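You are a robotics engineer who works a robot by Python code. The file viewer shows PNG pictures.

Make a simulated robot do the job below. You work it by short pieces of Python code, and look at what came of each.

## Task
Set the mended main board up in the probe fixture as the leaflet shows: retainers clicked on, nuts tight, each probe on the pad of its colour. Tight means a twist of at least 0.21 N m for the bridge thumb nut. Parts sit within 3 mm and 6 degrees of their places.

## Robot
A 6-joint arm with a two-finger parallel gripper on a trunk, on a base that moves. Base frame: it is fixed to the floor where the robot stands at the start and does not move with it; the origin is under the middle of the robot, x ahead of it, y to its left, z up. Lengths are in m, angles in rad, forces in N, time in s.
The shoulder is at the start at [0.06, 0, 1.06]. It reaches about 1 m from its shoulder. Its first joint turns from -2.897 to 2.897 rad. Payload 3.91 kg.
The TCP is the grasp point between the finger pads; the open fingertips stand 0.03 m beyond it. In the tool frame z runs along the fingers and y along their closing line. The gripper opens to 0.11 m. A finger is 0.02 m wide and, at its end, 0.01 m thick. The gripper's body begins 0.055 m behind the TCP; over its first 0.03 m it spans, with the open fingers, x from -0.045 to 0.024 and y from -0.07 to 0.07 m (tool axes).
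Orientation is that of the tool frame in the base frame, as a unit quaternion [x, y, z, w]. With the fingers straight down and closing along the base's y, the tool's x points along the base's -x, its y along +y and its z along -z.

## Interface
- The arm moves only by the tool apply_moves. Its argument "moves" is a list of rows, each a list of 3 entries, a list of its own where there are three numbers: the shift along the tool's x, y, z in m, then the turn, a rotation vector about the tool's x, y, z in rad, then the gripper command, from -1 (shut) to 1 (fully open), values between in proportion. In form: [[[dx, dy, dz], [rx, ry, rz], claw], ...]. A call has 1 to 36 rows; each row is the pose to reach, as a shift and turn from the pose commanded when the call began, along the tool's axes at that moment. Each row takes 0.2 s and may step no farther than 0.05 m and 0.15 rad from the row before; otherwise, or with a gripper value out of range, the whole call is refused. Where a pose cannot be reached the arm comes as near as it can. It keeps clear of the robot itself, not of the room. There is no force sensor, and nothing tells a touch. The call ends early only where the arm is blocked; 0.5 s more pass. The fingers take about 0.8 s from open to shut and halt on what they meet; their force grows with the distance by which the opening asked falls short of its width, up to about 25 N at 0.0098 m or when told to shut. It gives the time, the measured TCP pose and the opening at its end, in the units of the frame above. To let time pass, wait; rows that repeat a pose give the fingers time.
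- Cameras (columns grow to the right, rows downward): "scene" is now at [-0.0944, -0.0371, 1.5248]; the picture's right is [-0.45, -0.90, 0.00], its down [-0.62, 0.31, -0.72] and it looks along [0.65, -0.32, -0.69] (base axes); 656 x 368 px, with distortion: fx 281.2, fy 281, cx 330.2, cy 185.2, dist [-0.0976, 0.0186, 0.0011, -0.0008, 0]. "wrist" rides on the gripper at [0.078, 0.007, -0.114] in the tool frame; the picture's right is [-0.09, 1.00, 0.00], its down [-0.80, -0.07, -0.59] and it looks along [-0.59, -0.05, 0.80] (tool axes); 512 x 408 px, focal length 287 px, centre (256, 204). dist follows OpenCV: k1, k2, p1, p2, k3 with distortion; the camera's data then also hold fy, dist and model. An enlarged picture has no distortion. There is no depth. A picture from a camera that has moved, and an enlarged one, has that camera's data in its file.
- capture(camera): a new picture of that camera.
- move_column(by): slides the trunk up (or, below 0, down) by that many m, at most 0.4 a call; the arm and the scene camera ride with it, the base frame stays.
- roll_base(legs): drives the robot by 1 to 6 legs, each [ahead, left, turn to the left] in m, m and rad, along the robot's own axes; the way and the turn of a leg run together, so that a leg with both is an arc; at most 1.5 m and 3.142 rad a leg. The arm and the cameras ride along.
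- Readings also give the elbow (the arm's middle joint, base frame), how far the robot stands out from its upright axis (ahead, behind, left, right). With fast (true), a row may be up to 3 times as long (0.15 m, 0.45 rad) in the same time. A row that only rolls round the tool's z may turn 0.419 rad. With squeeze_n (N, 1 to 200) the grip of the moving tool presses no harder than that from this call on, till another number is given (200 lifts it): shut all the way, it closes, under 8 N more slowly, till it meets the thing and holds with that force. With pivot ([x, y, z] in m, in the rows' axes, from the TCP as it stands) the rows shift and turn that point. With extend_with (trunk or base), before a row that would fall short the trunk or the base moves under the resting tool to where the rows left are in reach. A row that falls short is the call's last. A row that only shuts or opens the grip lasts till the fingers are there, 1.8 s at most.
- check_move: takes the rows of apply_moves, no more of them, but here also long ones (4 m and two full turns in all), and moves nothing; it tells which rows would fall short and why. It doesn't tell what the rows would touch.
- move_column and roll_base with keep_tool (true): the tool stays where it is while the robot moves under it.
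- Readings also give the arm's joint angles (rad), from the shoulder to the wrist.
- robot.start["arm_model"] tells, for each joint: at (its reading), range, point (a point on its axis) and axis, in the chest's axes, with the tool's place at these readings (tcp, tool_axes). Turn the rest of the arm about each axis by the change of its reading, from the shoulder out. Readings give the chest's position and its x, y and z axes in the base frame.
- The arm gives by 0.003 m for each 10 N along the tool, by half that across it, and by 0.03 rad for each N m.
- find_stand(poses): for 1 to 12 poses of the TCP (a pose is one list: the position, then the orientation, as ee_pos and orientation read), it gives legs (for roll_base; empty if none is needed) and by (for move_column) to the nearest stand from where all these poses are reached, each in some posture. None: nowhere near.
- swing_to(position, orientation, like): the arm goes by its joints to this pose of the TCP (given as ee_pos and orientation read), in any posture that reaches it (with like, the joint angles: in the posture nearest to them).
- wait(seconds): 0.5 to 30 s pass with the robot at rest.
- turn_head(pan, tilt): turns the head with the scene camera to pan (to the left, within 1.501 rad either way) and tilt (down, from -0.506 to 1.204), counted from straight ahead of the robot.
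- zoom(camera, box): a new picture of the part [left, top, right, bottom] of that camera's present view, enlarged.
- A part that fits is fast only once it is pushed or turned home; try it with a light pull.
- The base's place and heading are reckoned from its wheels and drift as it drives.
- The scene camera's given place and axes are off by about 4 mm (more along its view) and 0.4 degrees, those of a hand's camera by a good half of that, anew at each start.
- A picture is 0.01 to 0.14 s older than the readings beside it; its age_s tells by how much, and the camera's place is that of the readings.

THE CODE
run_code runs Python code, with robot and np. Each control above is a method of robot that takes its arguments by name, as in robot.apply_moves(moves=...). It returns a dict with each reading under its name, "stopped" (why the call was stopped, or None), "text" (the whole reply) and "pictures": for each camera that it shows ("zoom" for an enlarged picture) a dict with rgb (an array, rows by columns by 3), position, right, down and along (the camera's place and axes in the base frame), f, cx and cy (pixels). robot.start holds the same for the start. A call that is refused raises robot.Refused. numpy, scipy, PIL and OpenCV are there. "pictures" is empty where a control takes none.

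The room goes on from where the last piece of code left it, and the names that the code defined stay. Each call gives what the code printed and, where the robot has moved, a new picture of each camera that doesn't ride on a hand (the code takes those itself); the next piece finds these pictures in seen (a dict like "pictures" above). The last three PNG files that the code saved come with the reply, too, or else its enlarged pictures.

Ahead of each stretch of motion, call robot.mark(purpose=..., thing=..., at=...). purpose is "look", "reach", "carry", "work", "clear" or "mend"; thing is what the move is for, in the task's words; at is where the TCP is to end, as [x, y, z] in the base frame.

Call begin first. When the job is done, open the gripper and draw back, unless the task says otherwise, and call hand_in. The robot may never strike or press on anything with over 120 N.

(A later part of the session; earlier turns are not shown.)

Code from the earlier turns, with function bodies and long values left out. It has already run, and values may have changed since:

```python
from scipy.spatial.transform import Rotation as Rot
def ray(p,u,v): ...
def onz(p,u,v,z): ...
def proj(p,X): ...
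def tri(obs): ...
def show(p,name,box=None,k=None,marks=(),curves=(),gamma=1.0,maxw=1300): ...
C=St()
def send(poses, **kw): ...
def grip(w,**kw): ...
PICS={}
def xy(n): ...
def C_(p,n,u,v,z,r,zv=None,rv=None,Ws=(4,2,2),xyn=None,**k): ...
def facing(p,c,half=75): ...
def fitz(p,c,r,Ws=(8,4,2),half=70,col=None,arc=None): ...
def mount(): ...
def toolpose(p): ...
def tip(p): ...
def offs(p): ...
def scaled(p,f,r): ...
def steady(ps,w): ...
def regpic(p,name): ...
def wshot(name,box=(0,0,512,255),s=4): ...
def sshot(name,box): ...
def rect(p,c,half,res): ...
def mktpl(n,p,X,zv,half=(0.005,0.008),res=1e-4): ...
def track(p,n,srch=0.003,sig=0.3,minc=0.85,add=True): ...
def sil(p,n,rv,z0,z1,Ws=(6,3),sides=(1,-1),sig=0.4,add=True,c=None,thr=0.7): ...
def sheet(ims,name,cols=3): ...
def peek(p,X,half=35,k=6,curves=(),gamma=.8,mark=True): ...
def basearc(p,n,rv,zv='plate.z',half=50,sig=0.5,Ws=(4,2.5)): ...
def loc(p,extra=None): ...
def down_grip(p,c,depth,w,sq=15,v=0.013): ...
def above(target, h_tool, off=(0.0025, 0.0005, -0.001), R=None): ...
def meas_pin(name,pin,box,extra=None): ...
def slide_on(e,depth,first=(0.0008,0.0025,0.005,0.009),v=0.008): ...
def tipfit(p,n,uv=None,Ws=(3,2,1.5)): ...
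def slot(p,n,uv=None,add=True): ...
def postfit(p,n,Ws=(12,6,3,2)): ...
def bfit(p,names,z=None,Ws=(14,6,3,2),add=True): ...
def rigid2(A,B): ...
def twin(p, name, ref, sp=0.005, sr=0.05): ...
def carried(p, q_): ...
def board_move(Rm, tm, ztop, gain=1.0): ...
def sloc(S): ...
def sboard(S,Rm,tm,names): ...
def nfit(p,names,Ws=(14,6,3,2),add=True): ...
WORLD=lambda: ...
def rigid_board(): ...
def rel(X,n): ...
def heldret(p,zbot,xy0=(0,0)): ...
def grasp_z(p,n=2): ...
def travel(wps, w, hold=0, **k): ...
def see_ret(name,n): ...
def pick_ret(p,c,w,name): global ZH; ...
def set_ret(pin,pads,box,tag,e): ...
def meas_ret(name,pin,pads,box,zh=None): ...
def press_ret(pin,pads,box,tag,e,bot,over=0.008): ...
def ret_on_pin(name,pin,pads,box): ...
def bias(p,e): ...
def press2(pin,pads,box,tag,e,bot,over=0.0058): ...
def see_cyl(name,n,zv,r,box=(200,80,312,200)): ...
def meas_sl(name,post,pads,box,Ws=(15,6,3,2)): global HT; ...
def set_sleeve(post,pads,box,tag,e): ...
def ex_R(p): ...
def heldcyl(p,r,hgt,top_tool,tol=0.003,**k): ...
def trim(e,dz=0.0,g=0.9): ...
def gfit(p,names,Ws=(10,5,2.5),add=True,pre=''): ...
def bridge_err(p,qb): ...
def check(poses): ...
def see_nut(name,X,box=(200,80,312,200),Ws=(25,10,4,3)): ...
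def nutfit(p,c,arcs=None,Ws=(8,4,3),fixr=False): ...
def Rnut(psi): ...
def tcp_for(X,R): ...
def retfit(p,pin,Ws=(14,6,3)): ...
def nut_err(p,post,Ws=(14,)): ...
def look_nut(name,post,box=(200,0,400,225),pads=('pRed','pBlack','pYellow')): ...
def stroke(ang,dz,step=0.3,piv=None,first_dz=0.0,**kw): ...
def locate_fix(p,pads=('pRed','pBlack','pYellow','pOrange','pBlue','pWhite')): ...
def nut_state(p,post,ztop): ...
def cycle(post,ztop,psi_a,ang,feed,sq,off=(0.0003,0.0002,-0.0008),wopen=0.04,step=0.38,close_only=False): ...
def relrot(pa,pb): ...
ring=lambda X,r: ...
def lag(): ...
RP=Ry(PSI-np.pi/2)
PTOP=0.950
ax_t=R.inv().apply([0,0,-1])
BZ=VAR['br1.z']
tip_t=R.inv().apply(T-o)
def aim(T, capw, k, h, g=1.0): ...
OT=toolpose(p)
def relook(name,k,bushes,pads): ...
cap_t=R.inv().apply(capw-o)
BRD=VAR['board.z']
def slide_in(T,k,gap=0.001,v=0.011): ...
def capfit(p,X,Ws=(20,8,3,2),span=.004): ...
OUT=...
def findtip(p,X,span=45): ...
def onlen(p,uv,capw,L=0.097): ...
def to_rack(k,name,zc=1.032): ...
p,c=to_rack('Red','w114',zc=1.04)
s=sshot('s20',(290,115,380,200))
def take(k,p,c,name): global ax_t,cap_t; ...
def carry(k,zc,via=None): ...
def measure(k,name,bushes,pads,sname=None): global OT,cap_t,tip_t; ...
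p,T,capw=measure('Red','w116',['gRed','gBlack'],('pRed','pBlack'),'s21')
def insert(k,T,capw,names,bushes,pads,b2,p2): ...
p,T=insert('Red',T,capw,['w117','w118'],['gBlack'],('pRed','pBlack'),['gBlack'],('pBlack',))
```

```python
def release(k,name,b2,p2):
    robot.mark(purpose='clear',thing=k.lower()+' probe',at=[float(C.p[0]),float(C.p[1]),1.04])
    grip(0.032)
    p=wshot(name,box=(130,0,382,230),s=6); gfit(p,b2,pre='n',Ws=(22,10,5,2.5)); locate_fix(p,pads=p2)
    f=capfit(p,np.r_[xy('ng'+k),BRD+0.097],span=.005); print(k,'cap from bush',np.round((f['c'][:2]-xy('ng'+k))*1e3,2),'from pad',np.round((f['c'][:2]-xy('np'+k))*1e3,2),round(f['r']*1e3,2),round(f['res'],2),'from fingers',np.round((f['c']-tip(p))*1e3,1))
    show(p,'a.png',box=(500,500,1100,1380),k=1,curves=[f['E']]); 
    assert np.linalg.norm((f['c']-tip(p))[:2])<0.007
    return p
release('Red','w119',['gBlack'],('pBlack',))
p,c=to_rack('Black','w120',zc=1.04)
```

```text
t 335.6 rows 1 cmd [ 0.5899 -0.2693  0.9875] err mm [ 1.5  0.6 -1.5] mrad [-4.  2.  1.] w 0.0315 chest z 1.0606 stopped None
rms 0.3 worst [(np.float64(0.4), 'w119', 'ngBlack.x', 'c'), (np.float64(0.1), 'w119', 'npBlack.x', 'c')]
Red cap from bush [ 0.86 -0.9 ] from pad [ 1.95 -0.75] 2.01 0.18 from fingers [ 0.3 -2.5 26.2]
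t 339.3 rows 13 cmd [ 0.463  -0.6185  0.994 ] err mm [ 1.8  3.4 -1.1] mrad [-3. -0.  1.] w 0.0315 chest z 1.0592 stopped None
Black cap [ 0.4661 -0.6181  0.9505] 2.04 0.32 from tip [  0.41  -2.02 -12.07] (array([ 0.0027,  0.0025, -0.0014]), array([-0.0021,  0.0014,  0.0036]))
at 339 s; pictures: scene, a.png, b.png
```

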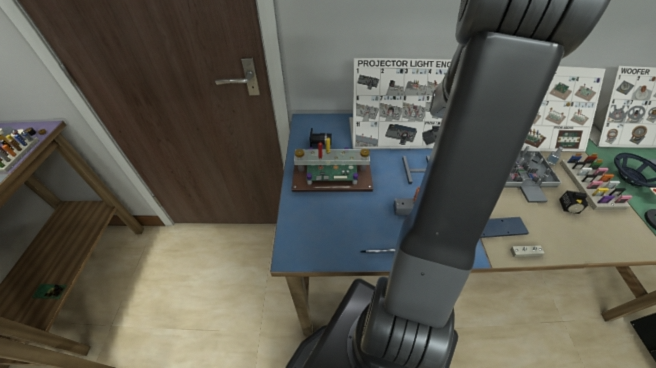

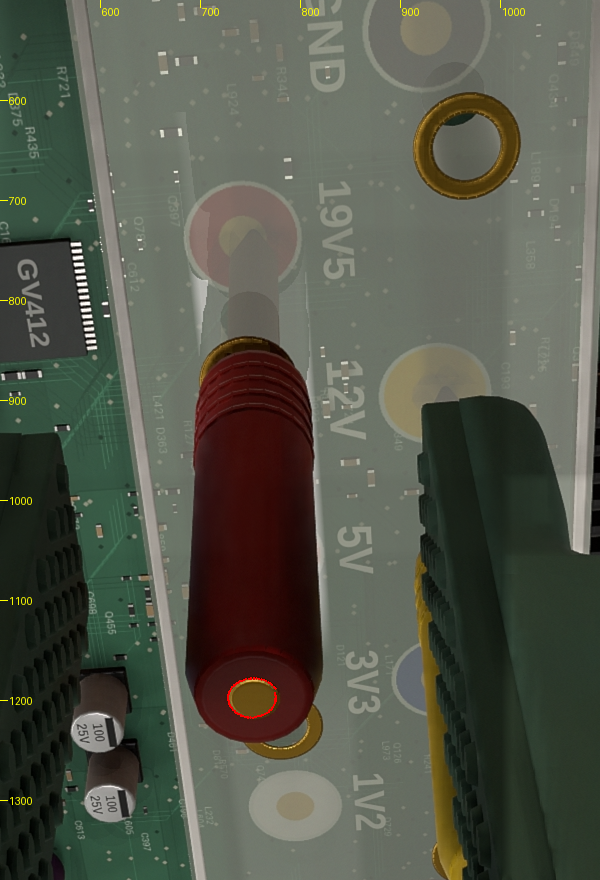

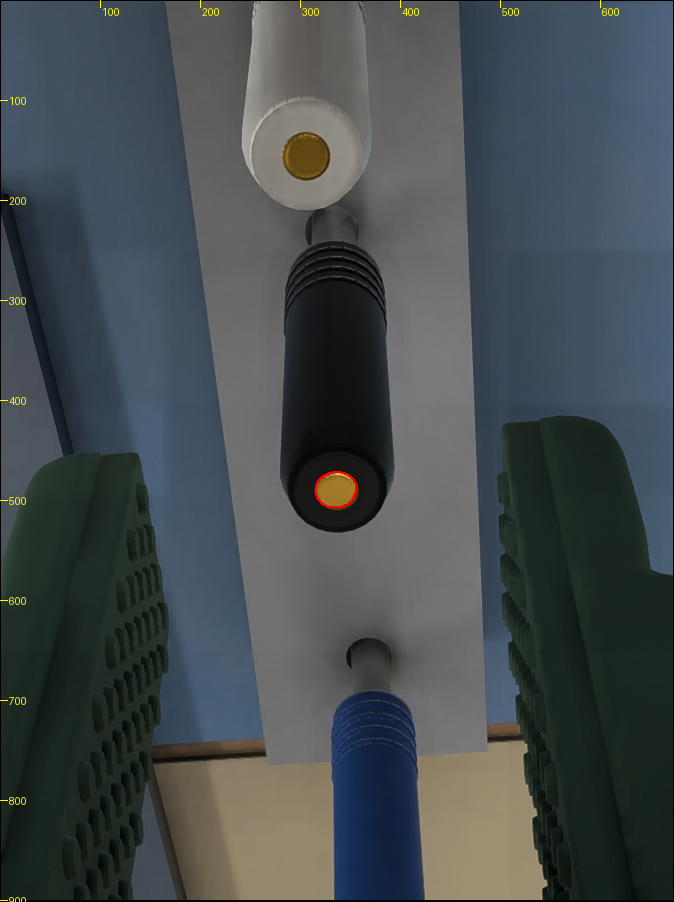

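```python
take('Black',p,c,'w121')
carry('Black',(1.08,1.105))
p,T,capw=measure('Black','w122',['gBlack'],('pRed','pBlack'),'s22')
```

```text
t 341.1 rows 4 cmd [ 0.4634 -0.6206  0.9574] err mm [1.1 1.7 0.7] mrad [-3. -0.  1.] w 0.0315 chest z 1.0592 stopped None
t 343.0 rows 1 cmd [ 0.4634 -0.6206  0.9574] err mm [2.5 3.5 0.4] mrad [-1. -1.  1.] w 0.0106 chest z 1.0592 stopped None
cap in tool [3.7719 0.0078 6.3762] 2.08 0.12 (array([0.0015, 0.0003, 0.0011]), array([-0.0007,  0.001 ,  0.0017]))
t 347.4 rows 19 cmd [ 0.6145 -0.2508  1.0383] err mm [0.8 1.3 0.5] mrad [1. 1. 4.] w 0.0105 chest z 1.0601 stopped None
{'gBlack': (0.05, 5.32)}
rms 0.47 worst [(np.float64(0.8), 'w122', 'npRed.x', 'c'), (np.float64(0.6), 'w122', 'ngBlack.x', 'c'), (np.float64(0.4), 'w122', 'scBL.x', 'p'), (np.float64(0.3), 'w122', 'npBlack.x', 'c'), (np.float64(0.3), 'w122', 'scFL.x', 'p')]
(['scFL', 'scBL', 'scBR'], ['pRed', 'pBlack'])
cap [ 3.6816 -0.021   6.3762] tip [  6.1259  -0.0092 103.3454] 10.1 bush - tip [-0.41 -1.64 -9.46] lean [ 0.005 -0.026] (array([0.0009, 0.0003, 0.0004]), array([0.0008, 0.0035, 0.0022]))
at 347 s; pictures: scene, b.png, a.png
```

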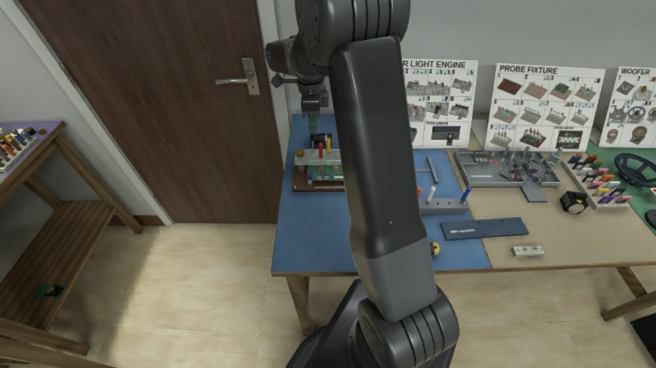

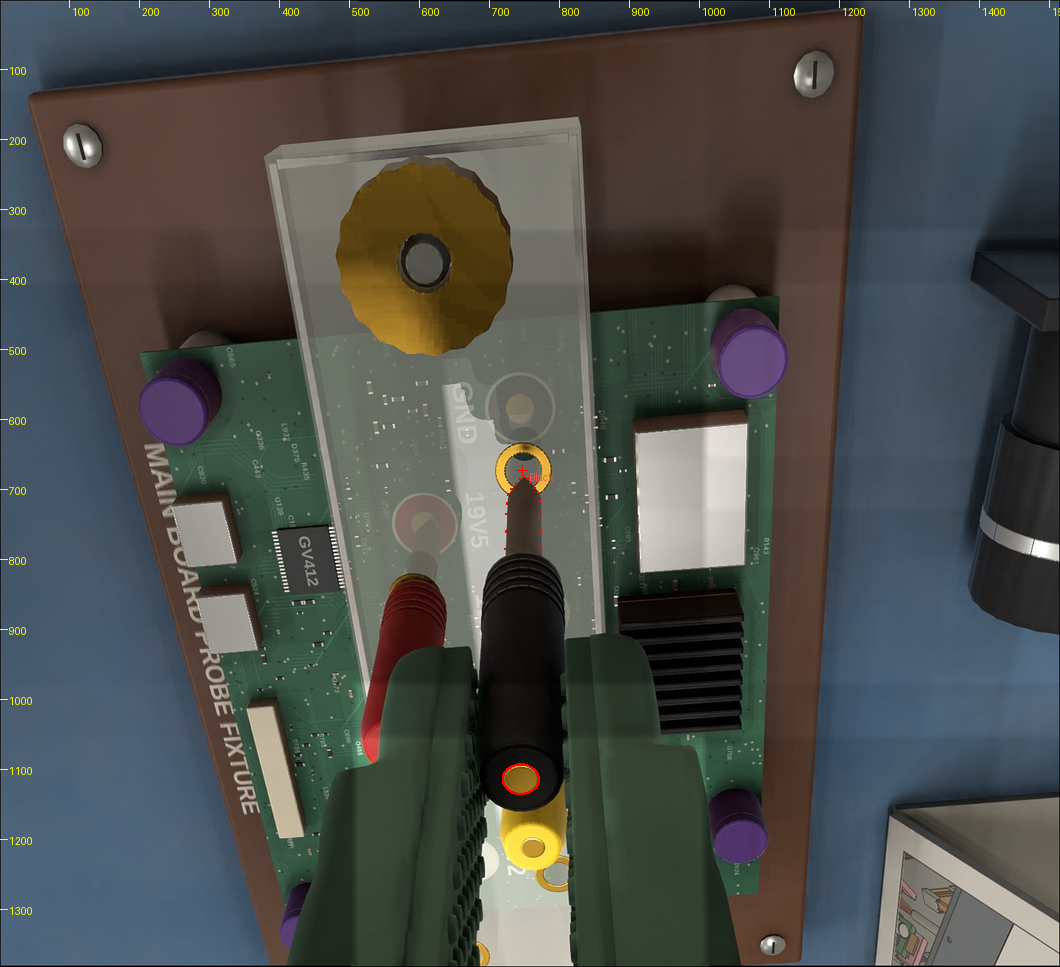

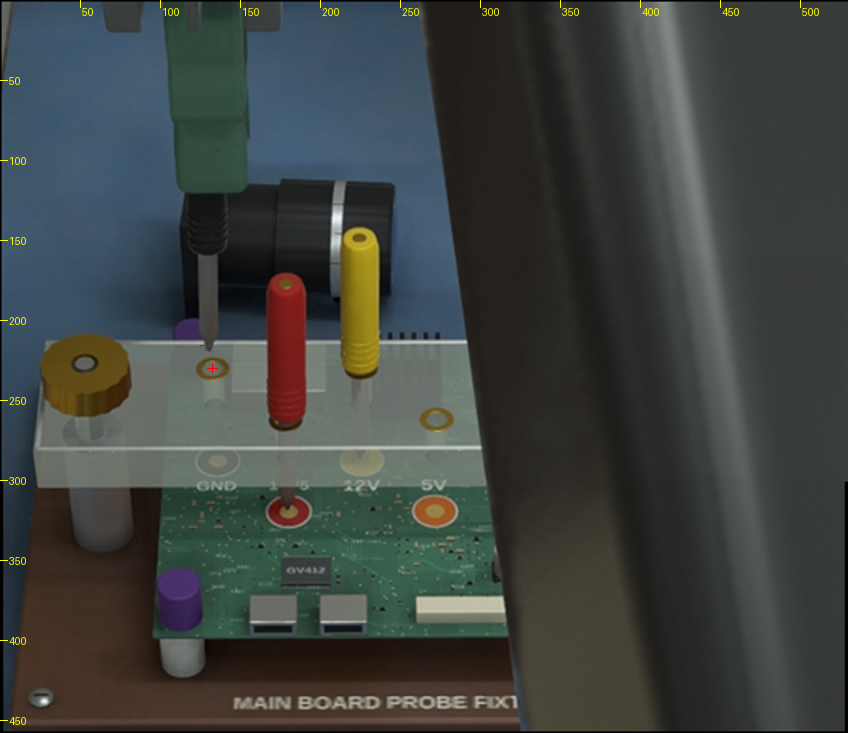

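```python
s=PICS['s22']
print(gfit(s,['gBlack','gOrange'],pre='n',Ws=(8,4,2.5)), nfit(s,('pOrange',),Ws=(8,4,2.5)),slot(s,'scFL')); loc(s)
show(s,'a.png',box=(100,140,170,250),k=8,marks=[proj(s,T)]); uvw=proj(p,T); print(uvw,proj(s,T))
s21=PICS['s21']; show(s21,'b.png',box=(140,170,210,280),k=8)
```

```text
{'gBlack': (0.22, 5.39), 'gOrange': (0.2, 5.38)} {'pOrange': (0.07, 7.63)} ('scFL', array([ 24.8495, 433.608 ]), 0.82)
rms 0.37 worst [(np.float64(0.5), 's22', 'npOrange.x', 'c'), (np.float64(0.4), 's22', 'scFL.x', 'p'), (np.float64(0.3), 's22', 'ngOrange.x', 'c'), (np.float64(0.2), 's22', 'ngBlack.x', 'c')]
[749.04   684.8663] [128.4826 215.6185]
at 347 s; pictures: a.png, b.png
```

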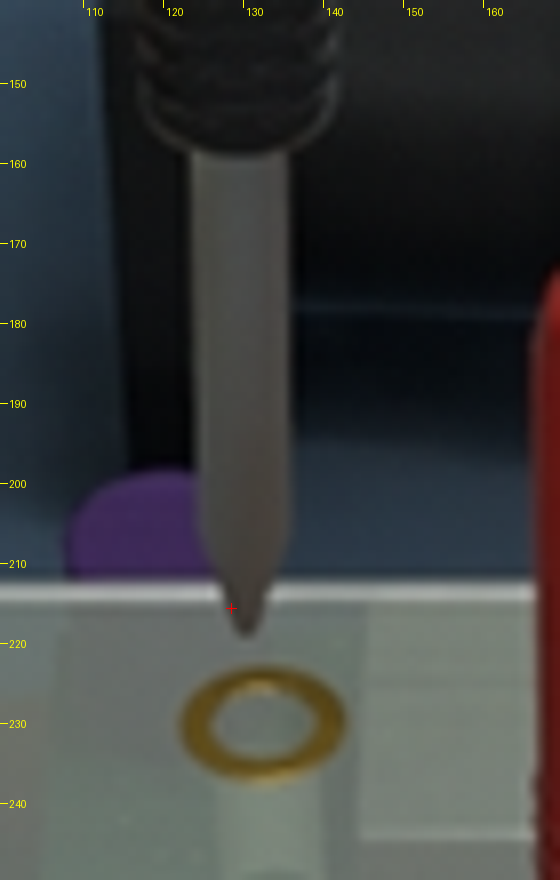

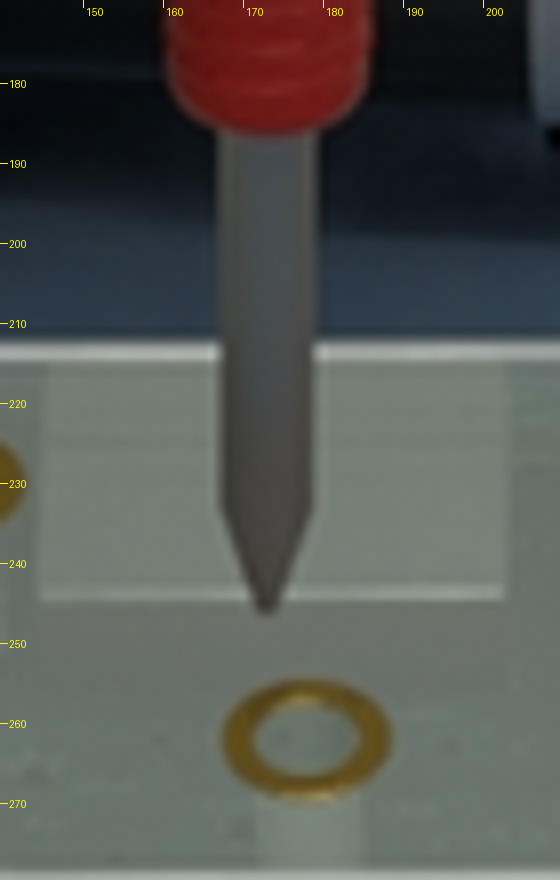

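```python
def retri(p,s,T,capw,uvs,k):
    global cap_t,tip_t
    T2,rs=tri([(p,*proj(p,T)),(s,*uvs)]); o,R=toolpose(p)
    oc,d=ray(p,*proj(p,capw)); d=d/np.linalg.norm(d); b=(T2-oc)@d; cw=oc+d*(b-np.sqrt(b*b-np.sum((T2-oc)**2)+0.097**2))
    cap_t=R.inv().apply(cw-o); tip_t=R.inv().apply(T2-o)
    print('miss',rs*1e3,'cap',cap_t*1e3,'tip',tip_t*1e3,'bush - tip',np.round((np.r_[xy('ng'+k),BZ]-T2)*1e3,2),'lean',np.round((cw-T2)[:2]/.097,3)); return T2,cw
T,capw=retri(p,s,T,capw,(130.4,218.8),'Black')
YAW=[0.0]
def aim(T,capw,k,h,g=1.0):
    a=(capw-T)/np.linalg.norm(capw-T); rv=np.cross(a,[0,0,1.0]); assert np.linalg.norm(rv)<0.06
    d=np.r_[xy('ng'+k),BZ+h]-T; assert np.linalg.norm(d[:2])<0.007 and -0.03<d[2]<0.001
    tt=C.R.inv().apply(T-OT[0]); X=C.p+C.R.apply(tt); ps=[]; n=2
    for i in range(n):
        t=(i+1)/n; tl=min(1,t*1.4); R_=Rot.from_euler('z',YAW[0]*tl)*Rot.from_rotvec(rv*tl)*C.R
        ps.append((X+np.r_[d[:2]*g*tl,d[2]*t]-R_.apply(tt),R_,0.0))
    return send(ps)
YAW[0]=-0.14
aim(T,capw,'Black',0.002); YAW[0]=0
p,T=relook('w123','Black',['gBlack'],('pRed','pBlack'))
```

```text
miss [0.075 0.075] cap [ 2.2836 -0.1667  8.564 ] tip [  5.3078  -0.0654 105.5168] bush - tip [-0.39 -0.82 -7.29] lean [ 0.004 -0.032]
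t 348.2 rows 2 cmd [ 0.6134 -0.2483  1.0331] err mm [ 1.6  1.3 -1. ] mrad [6. 5. 1.] w 0.0105 chest z 1.0601 stopped None
rms 0.42 worst [(np.float64(0.7), 'w123', 'npRed.x', 'c'), (np.float64(0.3), 'w123', 'npBlack.x', 'c'), (np.float64(0.3), 'w123', 'scBR.x', 'p'), (np.float64(0.2), 'w123', 'ngBlack.x', 'c')]
bush - tip [-0.31 -0.21 -0.94] lean [ 0.004 -0.002] (array([ 0.0015,  0.0003, -0.0006]), array([0.0038, 0.0072, 0.002 ]))
at 348 s; pictures: scene, a.png
```

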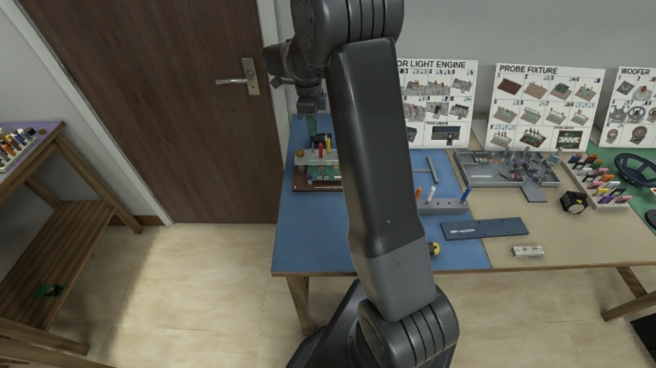

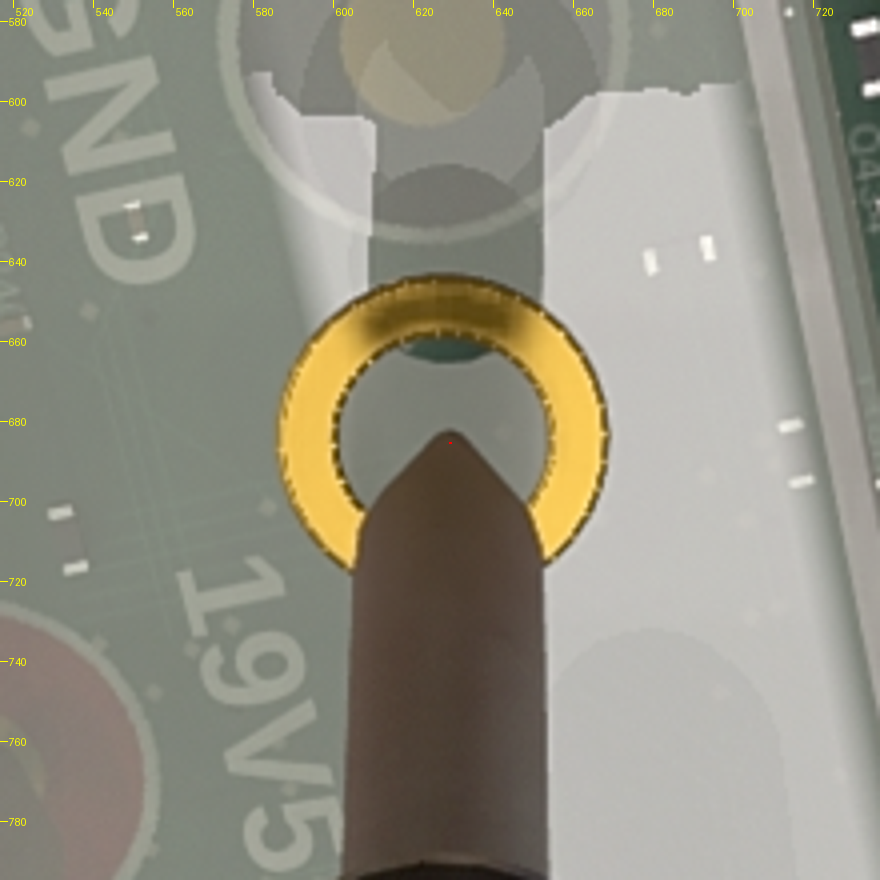

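```python
def down(k,T,name,b2,p2,sname=None):
    slide_in(T,k,gap=0.0004)
    p=wshot(name,box=(130,0,382,230),s=6); print(gfit(p,b2,pre='n',Ws=(22,10,5,2.5))); print(locate_fix(p,pads=p2))
    o,R=toolpose(p); f=capfit(p,o+R.apply(cap_t),span=.002); T=o+R.apply(tip_t)
    print('cap in tool',R.inv().apply(f['c']-o)*1e3,'pad - tip',(np.r_[xy('np'+k),BRD]-T)*1e3,'bush - tip',(xy('ng'+k)-T[:2])*1e3,offs(p))
    show(p,'b.png',k=0.7,marks=[proj(p,T)],curves=[f['E']])
    if sname: s=sshot(sname,(295,115,375,190)); show(s,'a.png',k=1.6)
    return p,T
p,T=down('Black',T,'w124',[],('pBlack','pRed'),'s23')
```

```text
t 349.8 rows 6 cmd [ 0.6131 -0.2485  0.9922] err mm [ 1.1  0.6 -0.7] mrad [7. 4. 4.] w 0.0105 chest z 1.0601 stopped None
{}
rms 0.55 worst [(np.float64(0.8), 'w124', 'npRed.x', 'c'), (np.float64(0.2), 'w124', 'npBlack.x', 'c')]
([], ['pBlack', 'pRed'])
cap in tool [ 2.1425 -0.1448  8.5677] pad - tip [-1.1912  0.5077  0.2647] bush - tip [-0.0805  0.4505] (array([ 0.0015, -0.0003, -0.0013]), array([0.0056, 0.0065, 0.0039]))
at 350 s; pictures: scene, b.png, a.png
```

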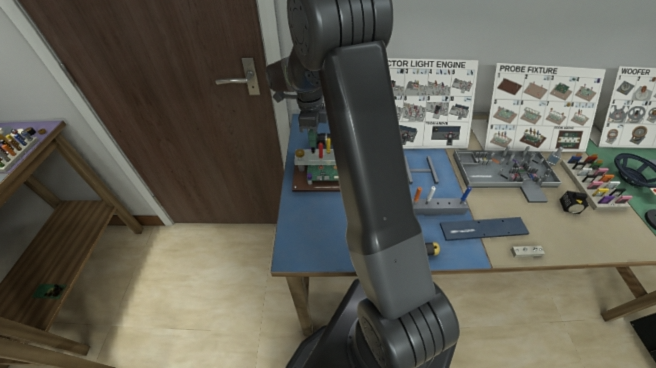

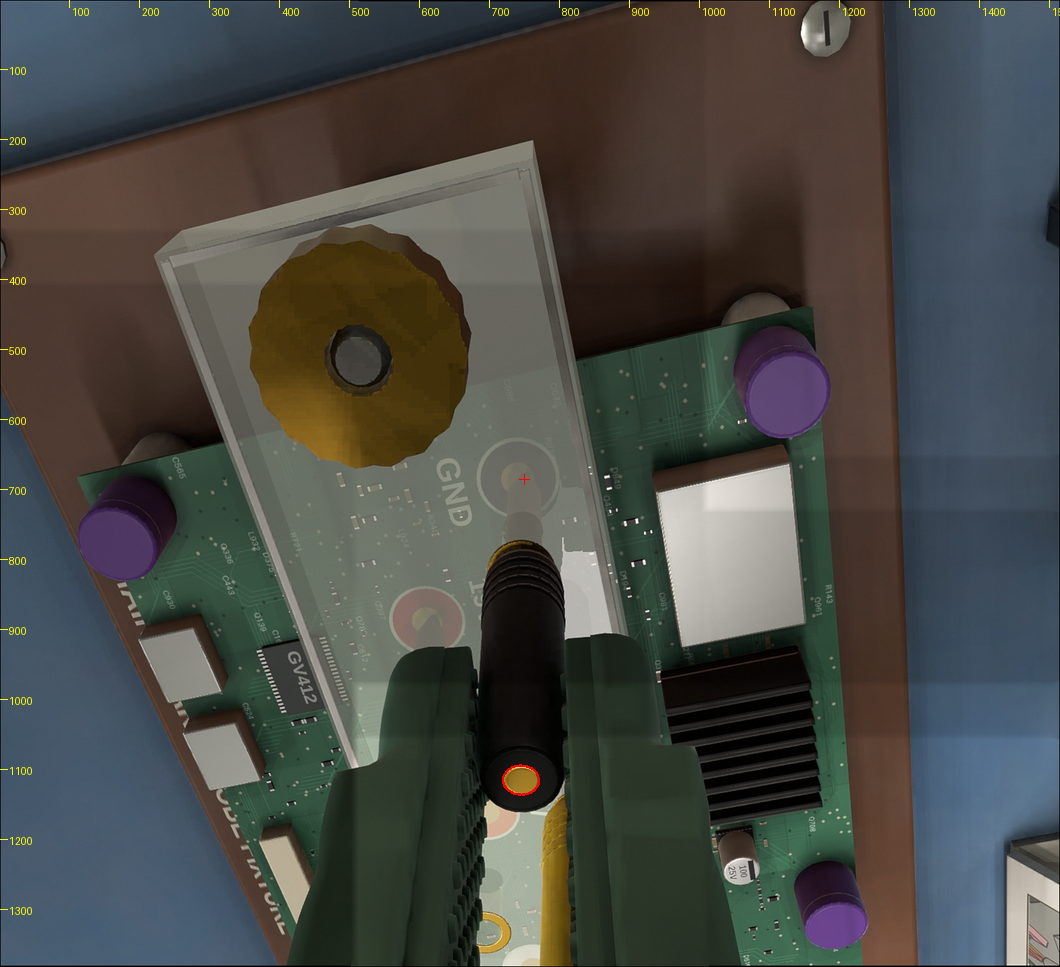

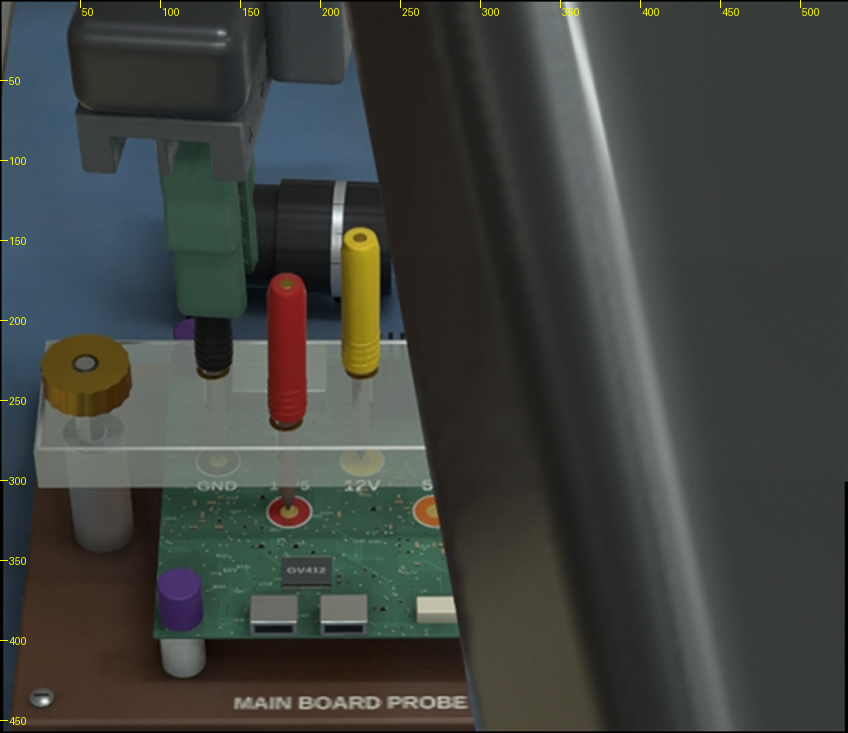

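```python
release('Black','w125',[],('pBlack','pRed'))
p,c=to_rack('White','w126',zc=1.045)
```

```text
t 351.3 rows 1 cmd [ 0.6131 -0.2485  0.9922] err mm [ 0.7  0.6 -0.2] mrad [-6.  8.  4.] w 0.0318 chest z 1.0601 stopped None
rms 0.54 worst [(np.float64(0.7), 'w125', 'npRed.x', 'c'), (np.float64(0.3), 'w125', 'npBlack.x', 'c')]
Black cap from bush [ 0.4  -0.37] from pad [ 1.51 -0.42] 2.14 0.23 from fingers [ 0.7  3.6 20.9]
t 354.6 rows 13 cmd [ 0.4614 -0.5847  0.994 ] err mm [ 1.2 -1.4 -2.7] mrad [1. 1. 1.] w 0.0318 chest z 1.0609 stopped None
White cap [ 0.4628 -0.5845  0.9505] 1.98 0.15 from tip [  0.14   2.88 -11.43] (array([ 0.0013, -0.0027, -0.0021]), array([-0.0003,  0.0024, -0.0004]))
at 355 s; pictures: scene, a.png, b.png
```

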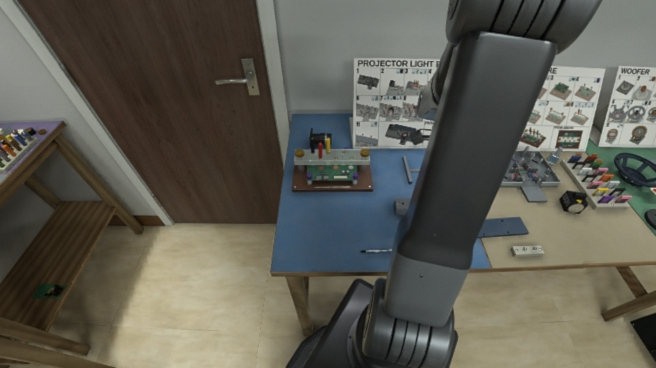

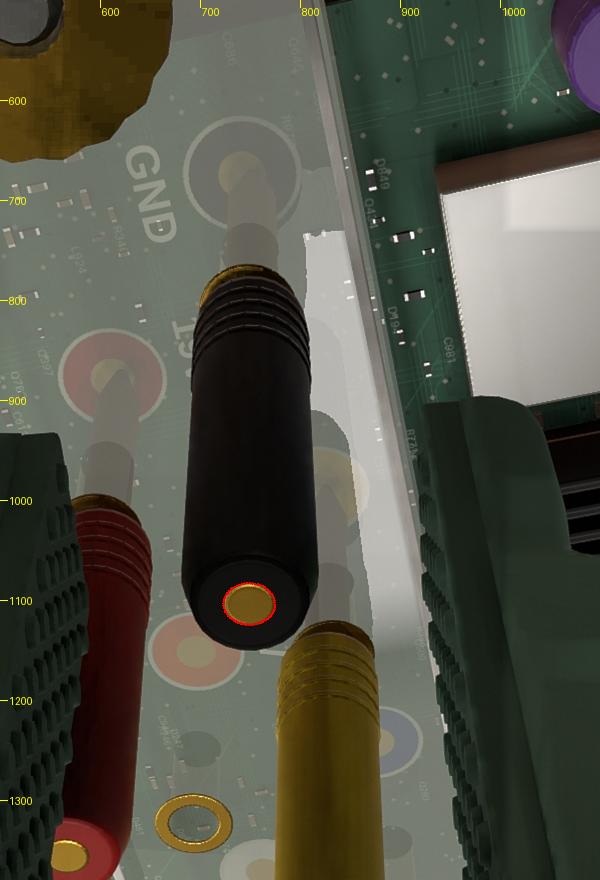

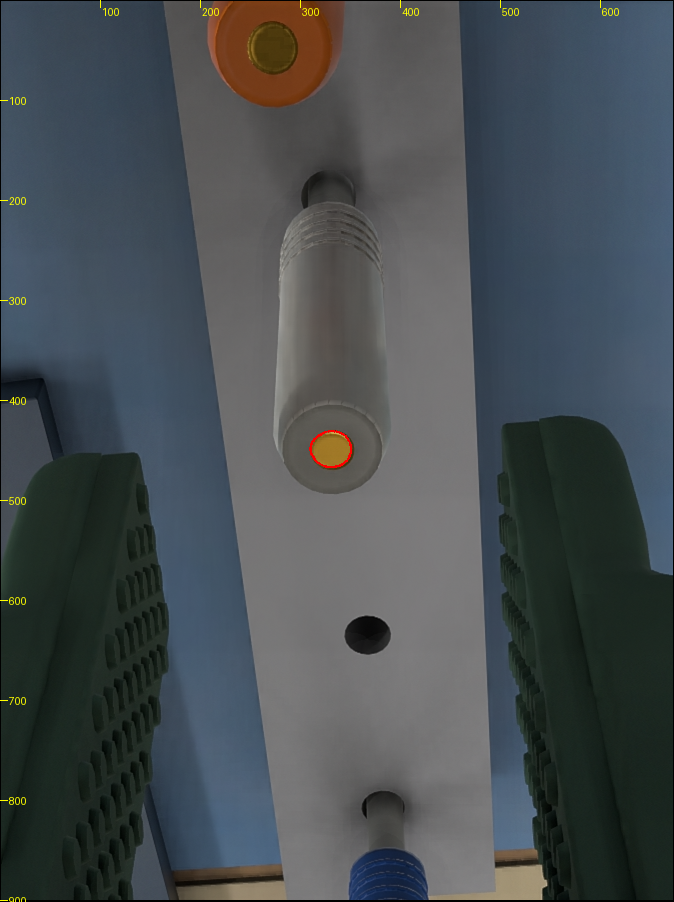

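```python
def take(k,p,c,name):
    global cap_t,ax_t
    down_grip(p,c,0.0245,0.032,sq=15,v=0.015)
    p=wshot(name,box=(200,80,312,230),s=6); o,R=toolpose(p)
    f=capfit(p,o+R.apply([0,0,0.0045]))
    zt=np.mean([o[2],C.last['ee_pos'][2],C.log[-2][3]['ee_pos'][2]]); capw=onz(p,*f['uv'],PTOP-0.0003+o[2]-zt)
    cap_t=R.inv().apply(capw-o); ax_t=R.inv().apply([0,0,-1]); print('cap in tool',cap_t*1e3,round(f['r']*1e3,2),round(f['res'],2),offs(p))
    show(p,'b.png',k=1,curves=[f['E']])
    assert 0.009<C.last['gripper_width']<0.0125 and np.abs(cap_t-[0,0,0.0045]).max()<0.0055
take('White',p,c,'w127')
carry('White',(1.075,1.07))
p,T,capw=measure('White','w128',['gWhite','gBlue','gOrange'],('pWhite','pBlue','pOrange'),'s24')
```

```text
t 355.8 rows 4 cmd [ 0.4616 -0.5818  0.9581] err mm [ 0.8  2.1 -1.3] mrad [1. 1. 1.] w 0.0318 chest z 1.0609 stopped None
t 357.5 rows 1 cmd [ 0.4616 -0.5818  0.9581] err mm [ 0.5  2.  -1.4] mrad [ 1.  1. -0.] w 0.0112 chest z 1.0609 stopped None
cap in tool [-2.4417 -0.1308  7.2588] 2.06 0.24 (array([ 0.0023,  0.0007, -0.0007]), array([ 0.0003,  0.0011, -0.0012]))
t 361.2 rows 13 cmd [ 0.5956 -0.3653  1.0392] err mm [0.4 2.3 1.1] mrad [ 1.  4. -0.] w 0.0111 chest z 1.0611 stopped None
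{'gWhite': (0.04, 5.34), 'gBlue': (0.06, 5.35), 'gOrange': (0.04, 5.35)}
rms 0.46 worst [(np.float64(0.6), 'w128', 'npOrange.x', 'c'), (np.float64(0.6), 'w128', 'npWhite.x', 'c'), (np.float64(0.5), 'w128', 'scFR.x', 'p'), (np.float64(0.4), 'w128', 'ngBlue.x', 'c'), (np.float64(0.4), 'w128', 'ngOrange.x', 'c')]
(['scFR', 'scBR'], ['pWhite', 'pBlue', 'pOrange'])
cap [-2.2893 -0.2941  7.2596] tip [ -0.5899   0.0083 104.2442] 11.6 bush - tip [ 0.42 -2.5  -9.86] lean [ 0.003 -0.017] (array([0.    , 0.0017, 0.0008]), array([-0.0006,  0.0054, -0.0006]))
at 361 s; pictures: scene, b.png, a.png
```

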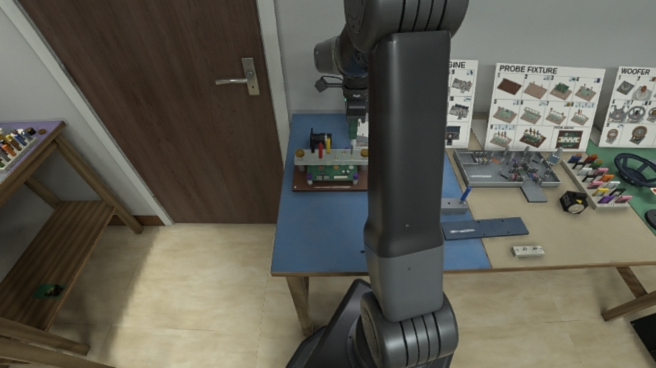

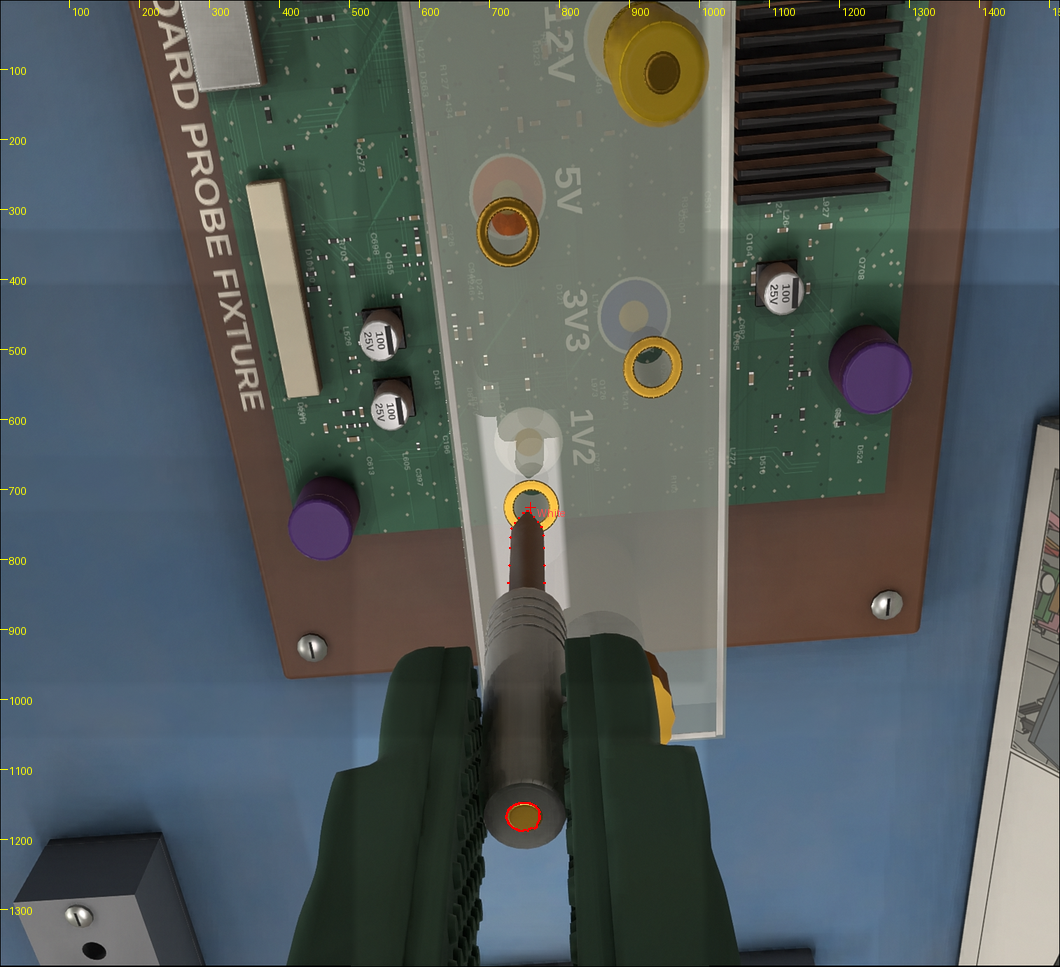

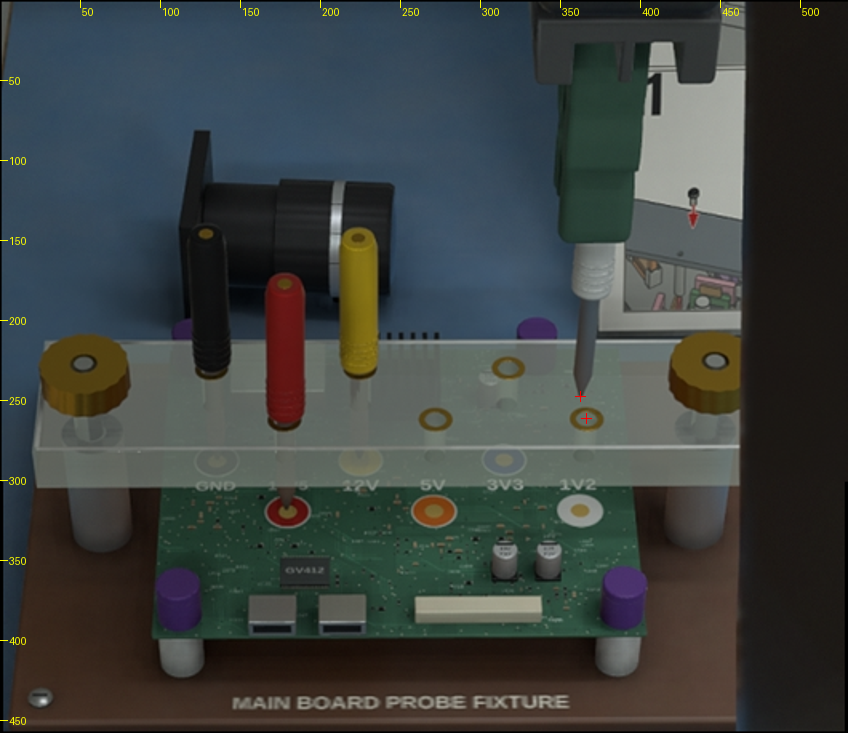

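```python
aim(T,capw,'White',0.002)
p,T=relook('w129','White',['gWhite','gBlue','gOrange'],('pWhite','pBlue','pOrange'))
p,T=down('White',T,'w130',['gBlue','gOrange'],('pBlue','pOrange'))
```

```text
t 362.1 rows 2 cmd [ 0.5957 -0.366   1.0313] err mm [0.5 2.9 0.8] mrad [ 3. -0. -0.] w 0.0111 chest z 1.0611 stopped None
rms 0.49 worst [(np.float64(0.6), 'w129', 'scFR.x', 'p'), (np.float64(0.6), 'w129', 'npOrange.x', 'c'), (np.float64(0.6), 'w129', 'npWhite.x', 'c'), (np.float64(0.5), 'w129', 'scBR.x', 'p'), (np.float64(0.5), 'w129', 'ngOrange.x', 'c')]
bush - tip [-0.93 -0.41 -1.5 ] lean [-0.004 -0.002] (array([0.0006, 0.0019, 0.0003]), array([ 0.0014,  0.001 , -0.0004]))
t 363.5 rows 6 cmd [ 0.5948 -0.3664  0.9898] err mm [ 0.3  1.7 -0.5] mrad [10. -4.  1.] w 0.0111 chest z 1.0611 stopped None
{'gBlue': (0.08, 5.36), 'gOrange': (0.07, 5.35)}
rms 0.45 worst [(np.float64(0.8), 'w130', 'npOrange.x', 'c'), (np.float64(0.4), 'w130', 'scBR.x', 'p'), (np.float64(0.4), 'w130', 'npBlue.x', 'c'), (np.float64(0.3), 'w130', 'scFR.x', 'p'), (np.float64(0.3), 'w130', 'ngOrange.x', 'c')]
(['scFR', 'scBR'], ['pBlue', 'pOrange'])
cap in tool [-2.6026 -0.1362  7.2637] pad - tip [-0.666   0.8793  0.7304] bush - tip [0.2103 1.0145] (array([ 0.    ,  0.0004, -0.0008]), array([ 0.0072, -0.0035, -0.0005]))
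at 364 s; pictures: scene, a.png, b.png
```

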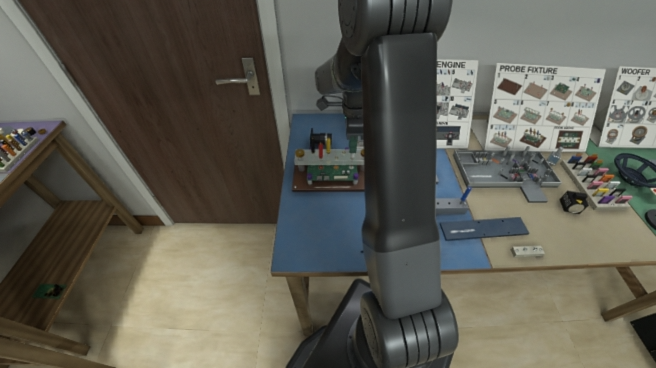

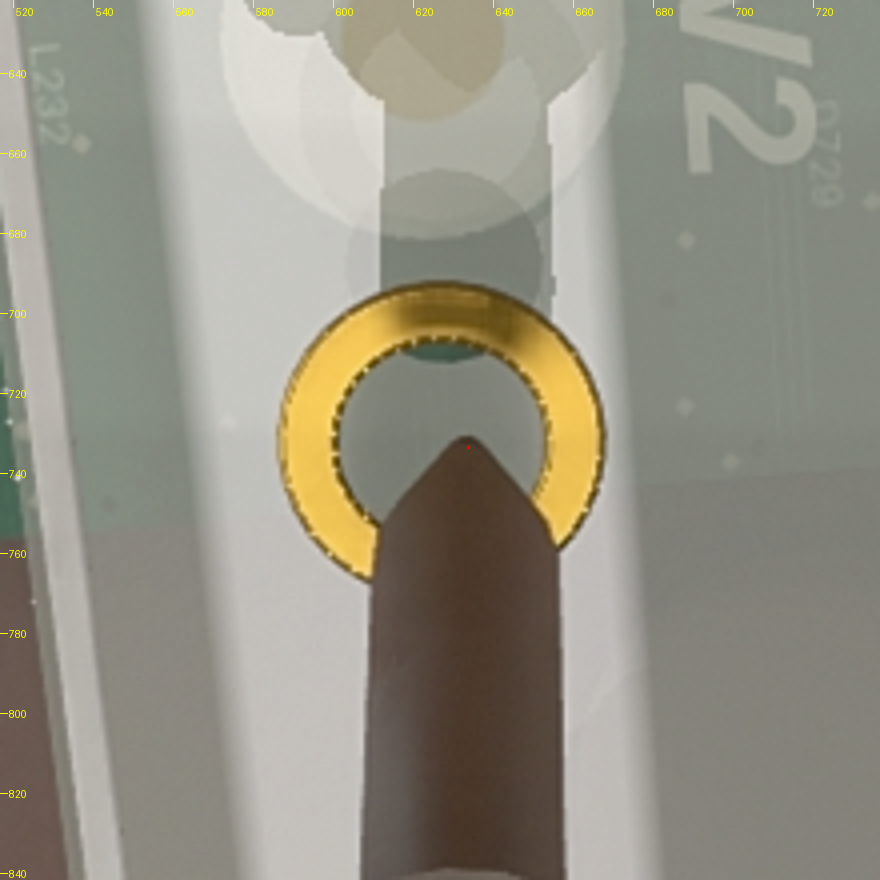

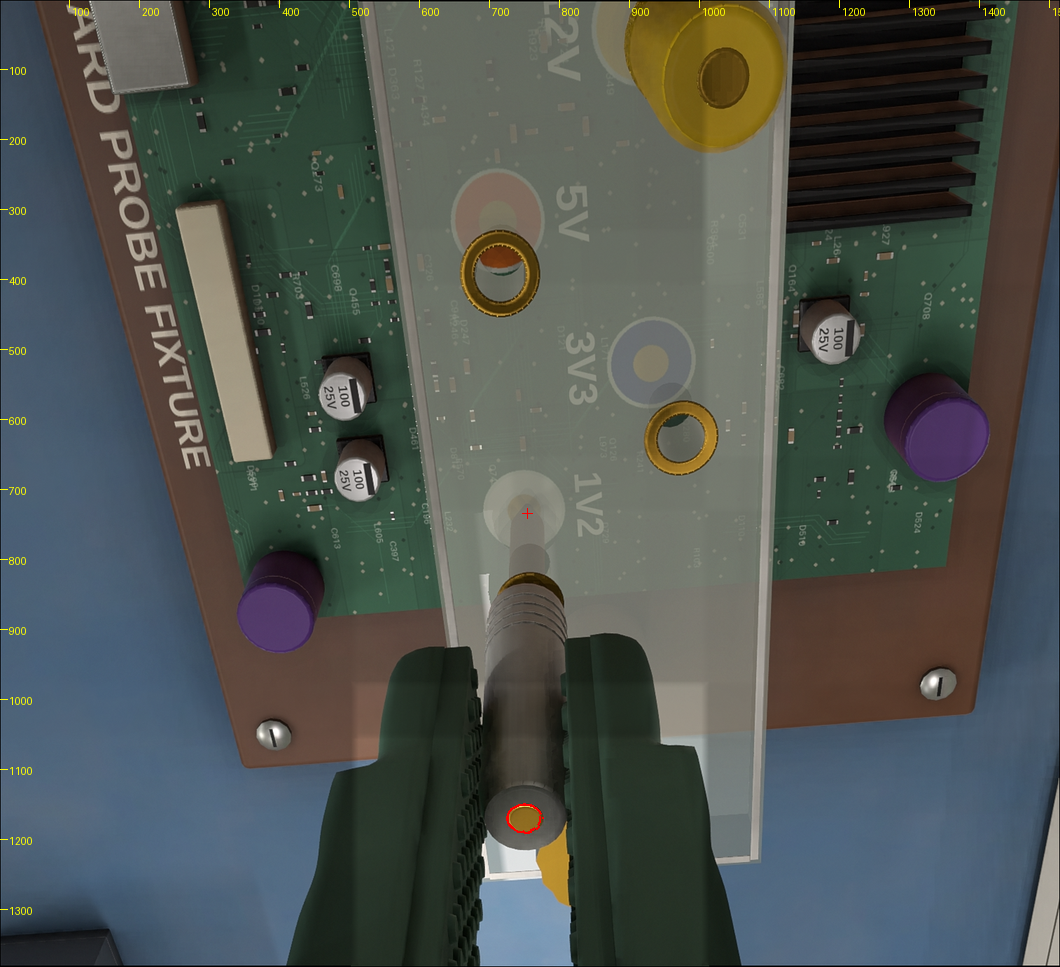

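```python
release('White','w131',['gBlue','gOrange'],('pBlue','pOrange'))
p,c=to_rack('Blue','w132',zc=1.042)
```

```text
t 364.3 rows 1 cmd [ 0.5948 -0.3664  0.9898] err mm [-0.6 -0.4 -0.1] mrad [0. 6. 1.] w 0.0318 chest z 1.0611 stopped None
rms 0.48 worst [(np.float64(0.9), 'w131', 'npOrange.x', 'c'), (np.float64(0.5), 'w131', 'scFR.x', 'p'), (np.float64(0.4), 'w131', 'npBlue.x', 'c'), (np.float64(0.4), 'w131', 'ngOrange.x', 'c'), (np.float64(0.3), 'w131', 'scBR.x', 'p')]
White cap from bush [-0.09 -1.24] from pad [ 0.78 -1.1 ] 2.09 0.23 from fingers [ 0.9 -0.4 23.9]
t 368.1 rows 13 cmd [ 0.4661 -0.6863  0.994 ] err mm [ 0.3  0.2 -0.4] mrad [ 0. -3.  3.] w 0.0318 chest z 1.0598 stopped None
Blue cap [ 0.4674 -0.6861  0.9505] 2.01 0.28 from tip [  1.13   1.85 -12.91] (array([ 0.0002, -0.0017, -0.0006]), array([-0.0052,  0.0008,  0.0012]))
at 368 s; pictures: scene, a.png, b.png
```

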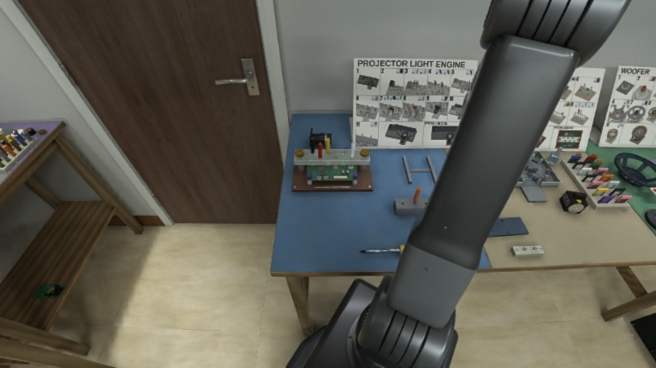

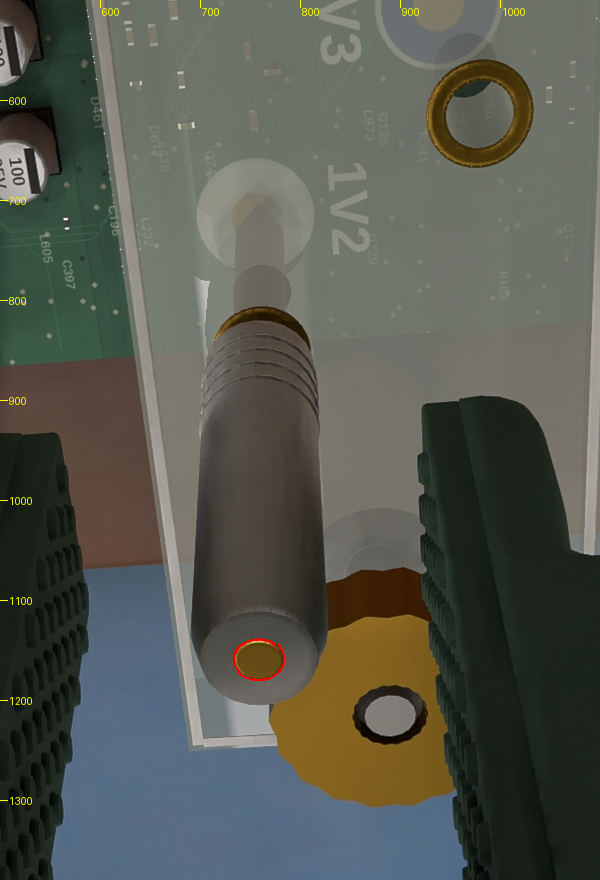

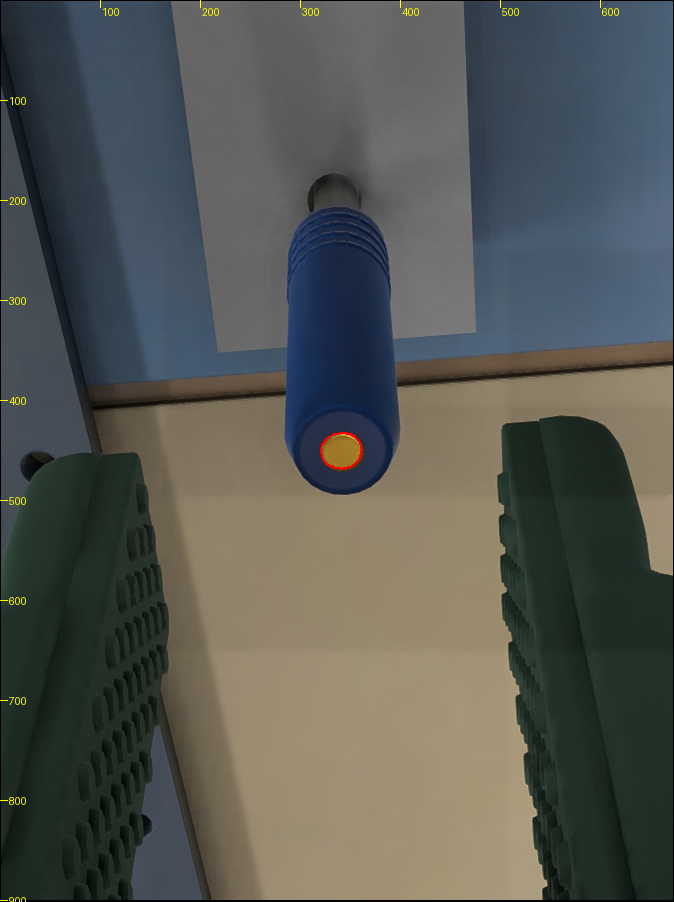

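```python
take('Blue',p,c,'w133')
carry('Blue',(1.055,1.11))
p,T,capw=measure('Blue','w134',['gBlue','gOrange'],('pBlue','pOrange'),'s25')
```

```text
t 369.3 rows 4 cmd [ 0.4672 -0.6844  0.9566] err mm [ 0.8  0.5 -1.3] mrad [1. 1. 1.] w 0.0318 chest z 1.0598 stopped None
t 371.1 rows 1 cmd [ 0.4672 -0.6844  0.9566] err mm [ 0.9  0.6 -1.1] mrad [1. 1. 1.] w 0.0108 chest z 1.0598 stopped None
cap in tool [-2.1352 -0.2794  5.9293] 2.12 0.18 (array([ 0.0009, -0.0016, -0.0005]), array([-0.0009,  0.0034,  0.0026]))
t 375.4 rows 17 cmd [ 0.6185 -0.3407  1.0378] err mm [ 1.4  2.4 -1.9] mrad [1. 4. 1.] w 0.0107 chest z 1.0608 stopped None
{'gBlue': (0.05, 5.33), 'gOrange': (0.05, 5.32)}
rms 0.46 worst [(np.float64(0.7), 'w134', 'npOrange.x', 'c'), (np.float64(0.5), 'w134', 'scBR.x', 'p'), (np.float64(0.5), 'w134', 'scFR.x', 'p'), (np.float64(0.4), 'w134', 'ngOrange.x', 'c'), (np.float64(0.3), 'w134', 'ngBlue.x', 'c')]
(['scFR', 'scBR'], ['pBlue', 'pOrange'])
cap [-2.0785 -0.2561  5.9292] tip [  0.6293  -0.0328 102.8912] 10.1 bush - tip [ 0.08 -3.04 -6.84] lean [ 0.005 -0.028] (array([ 0.0006,  0.0013, -0.0022]), array([0.0003, 0.0058, 0.0011]))
at 375 s; pictures: scene, b.png, a.png
```

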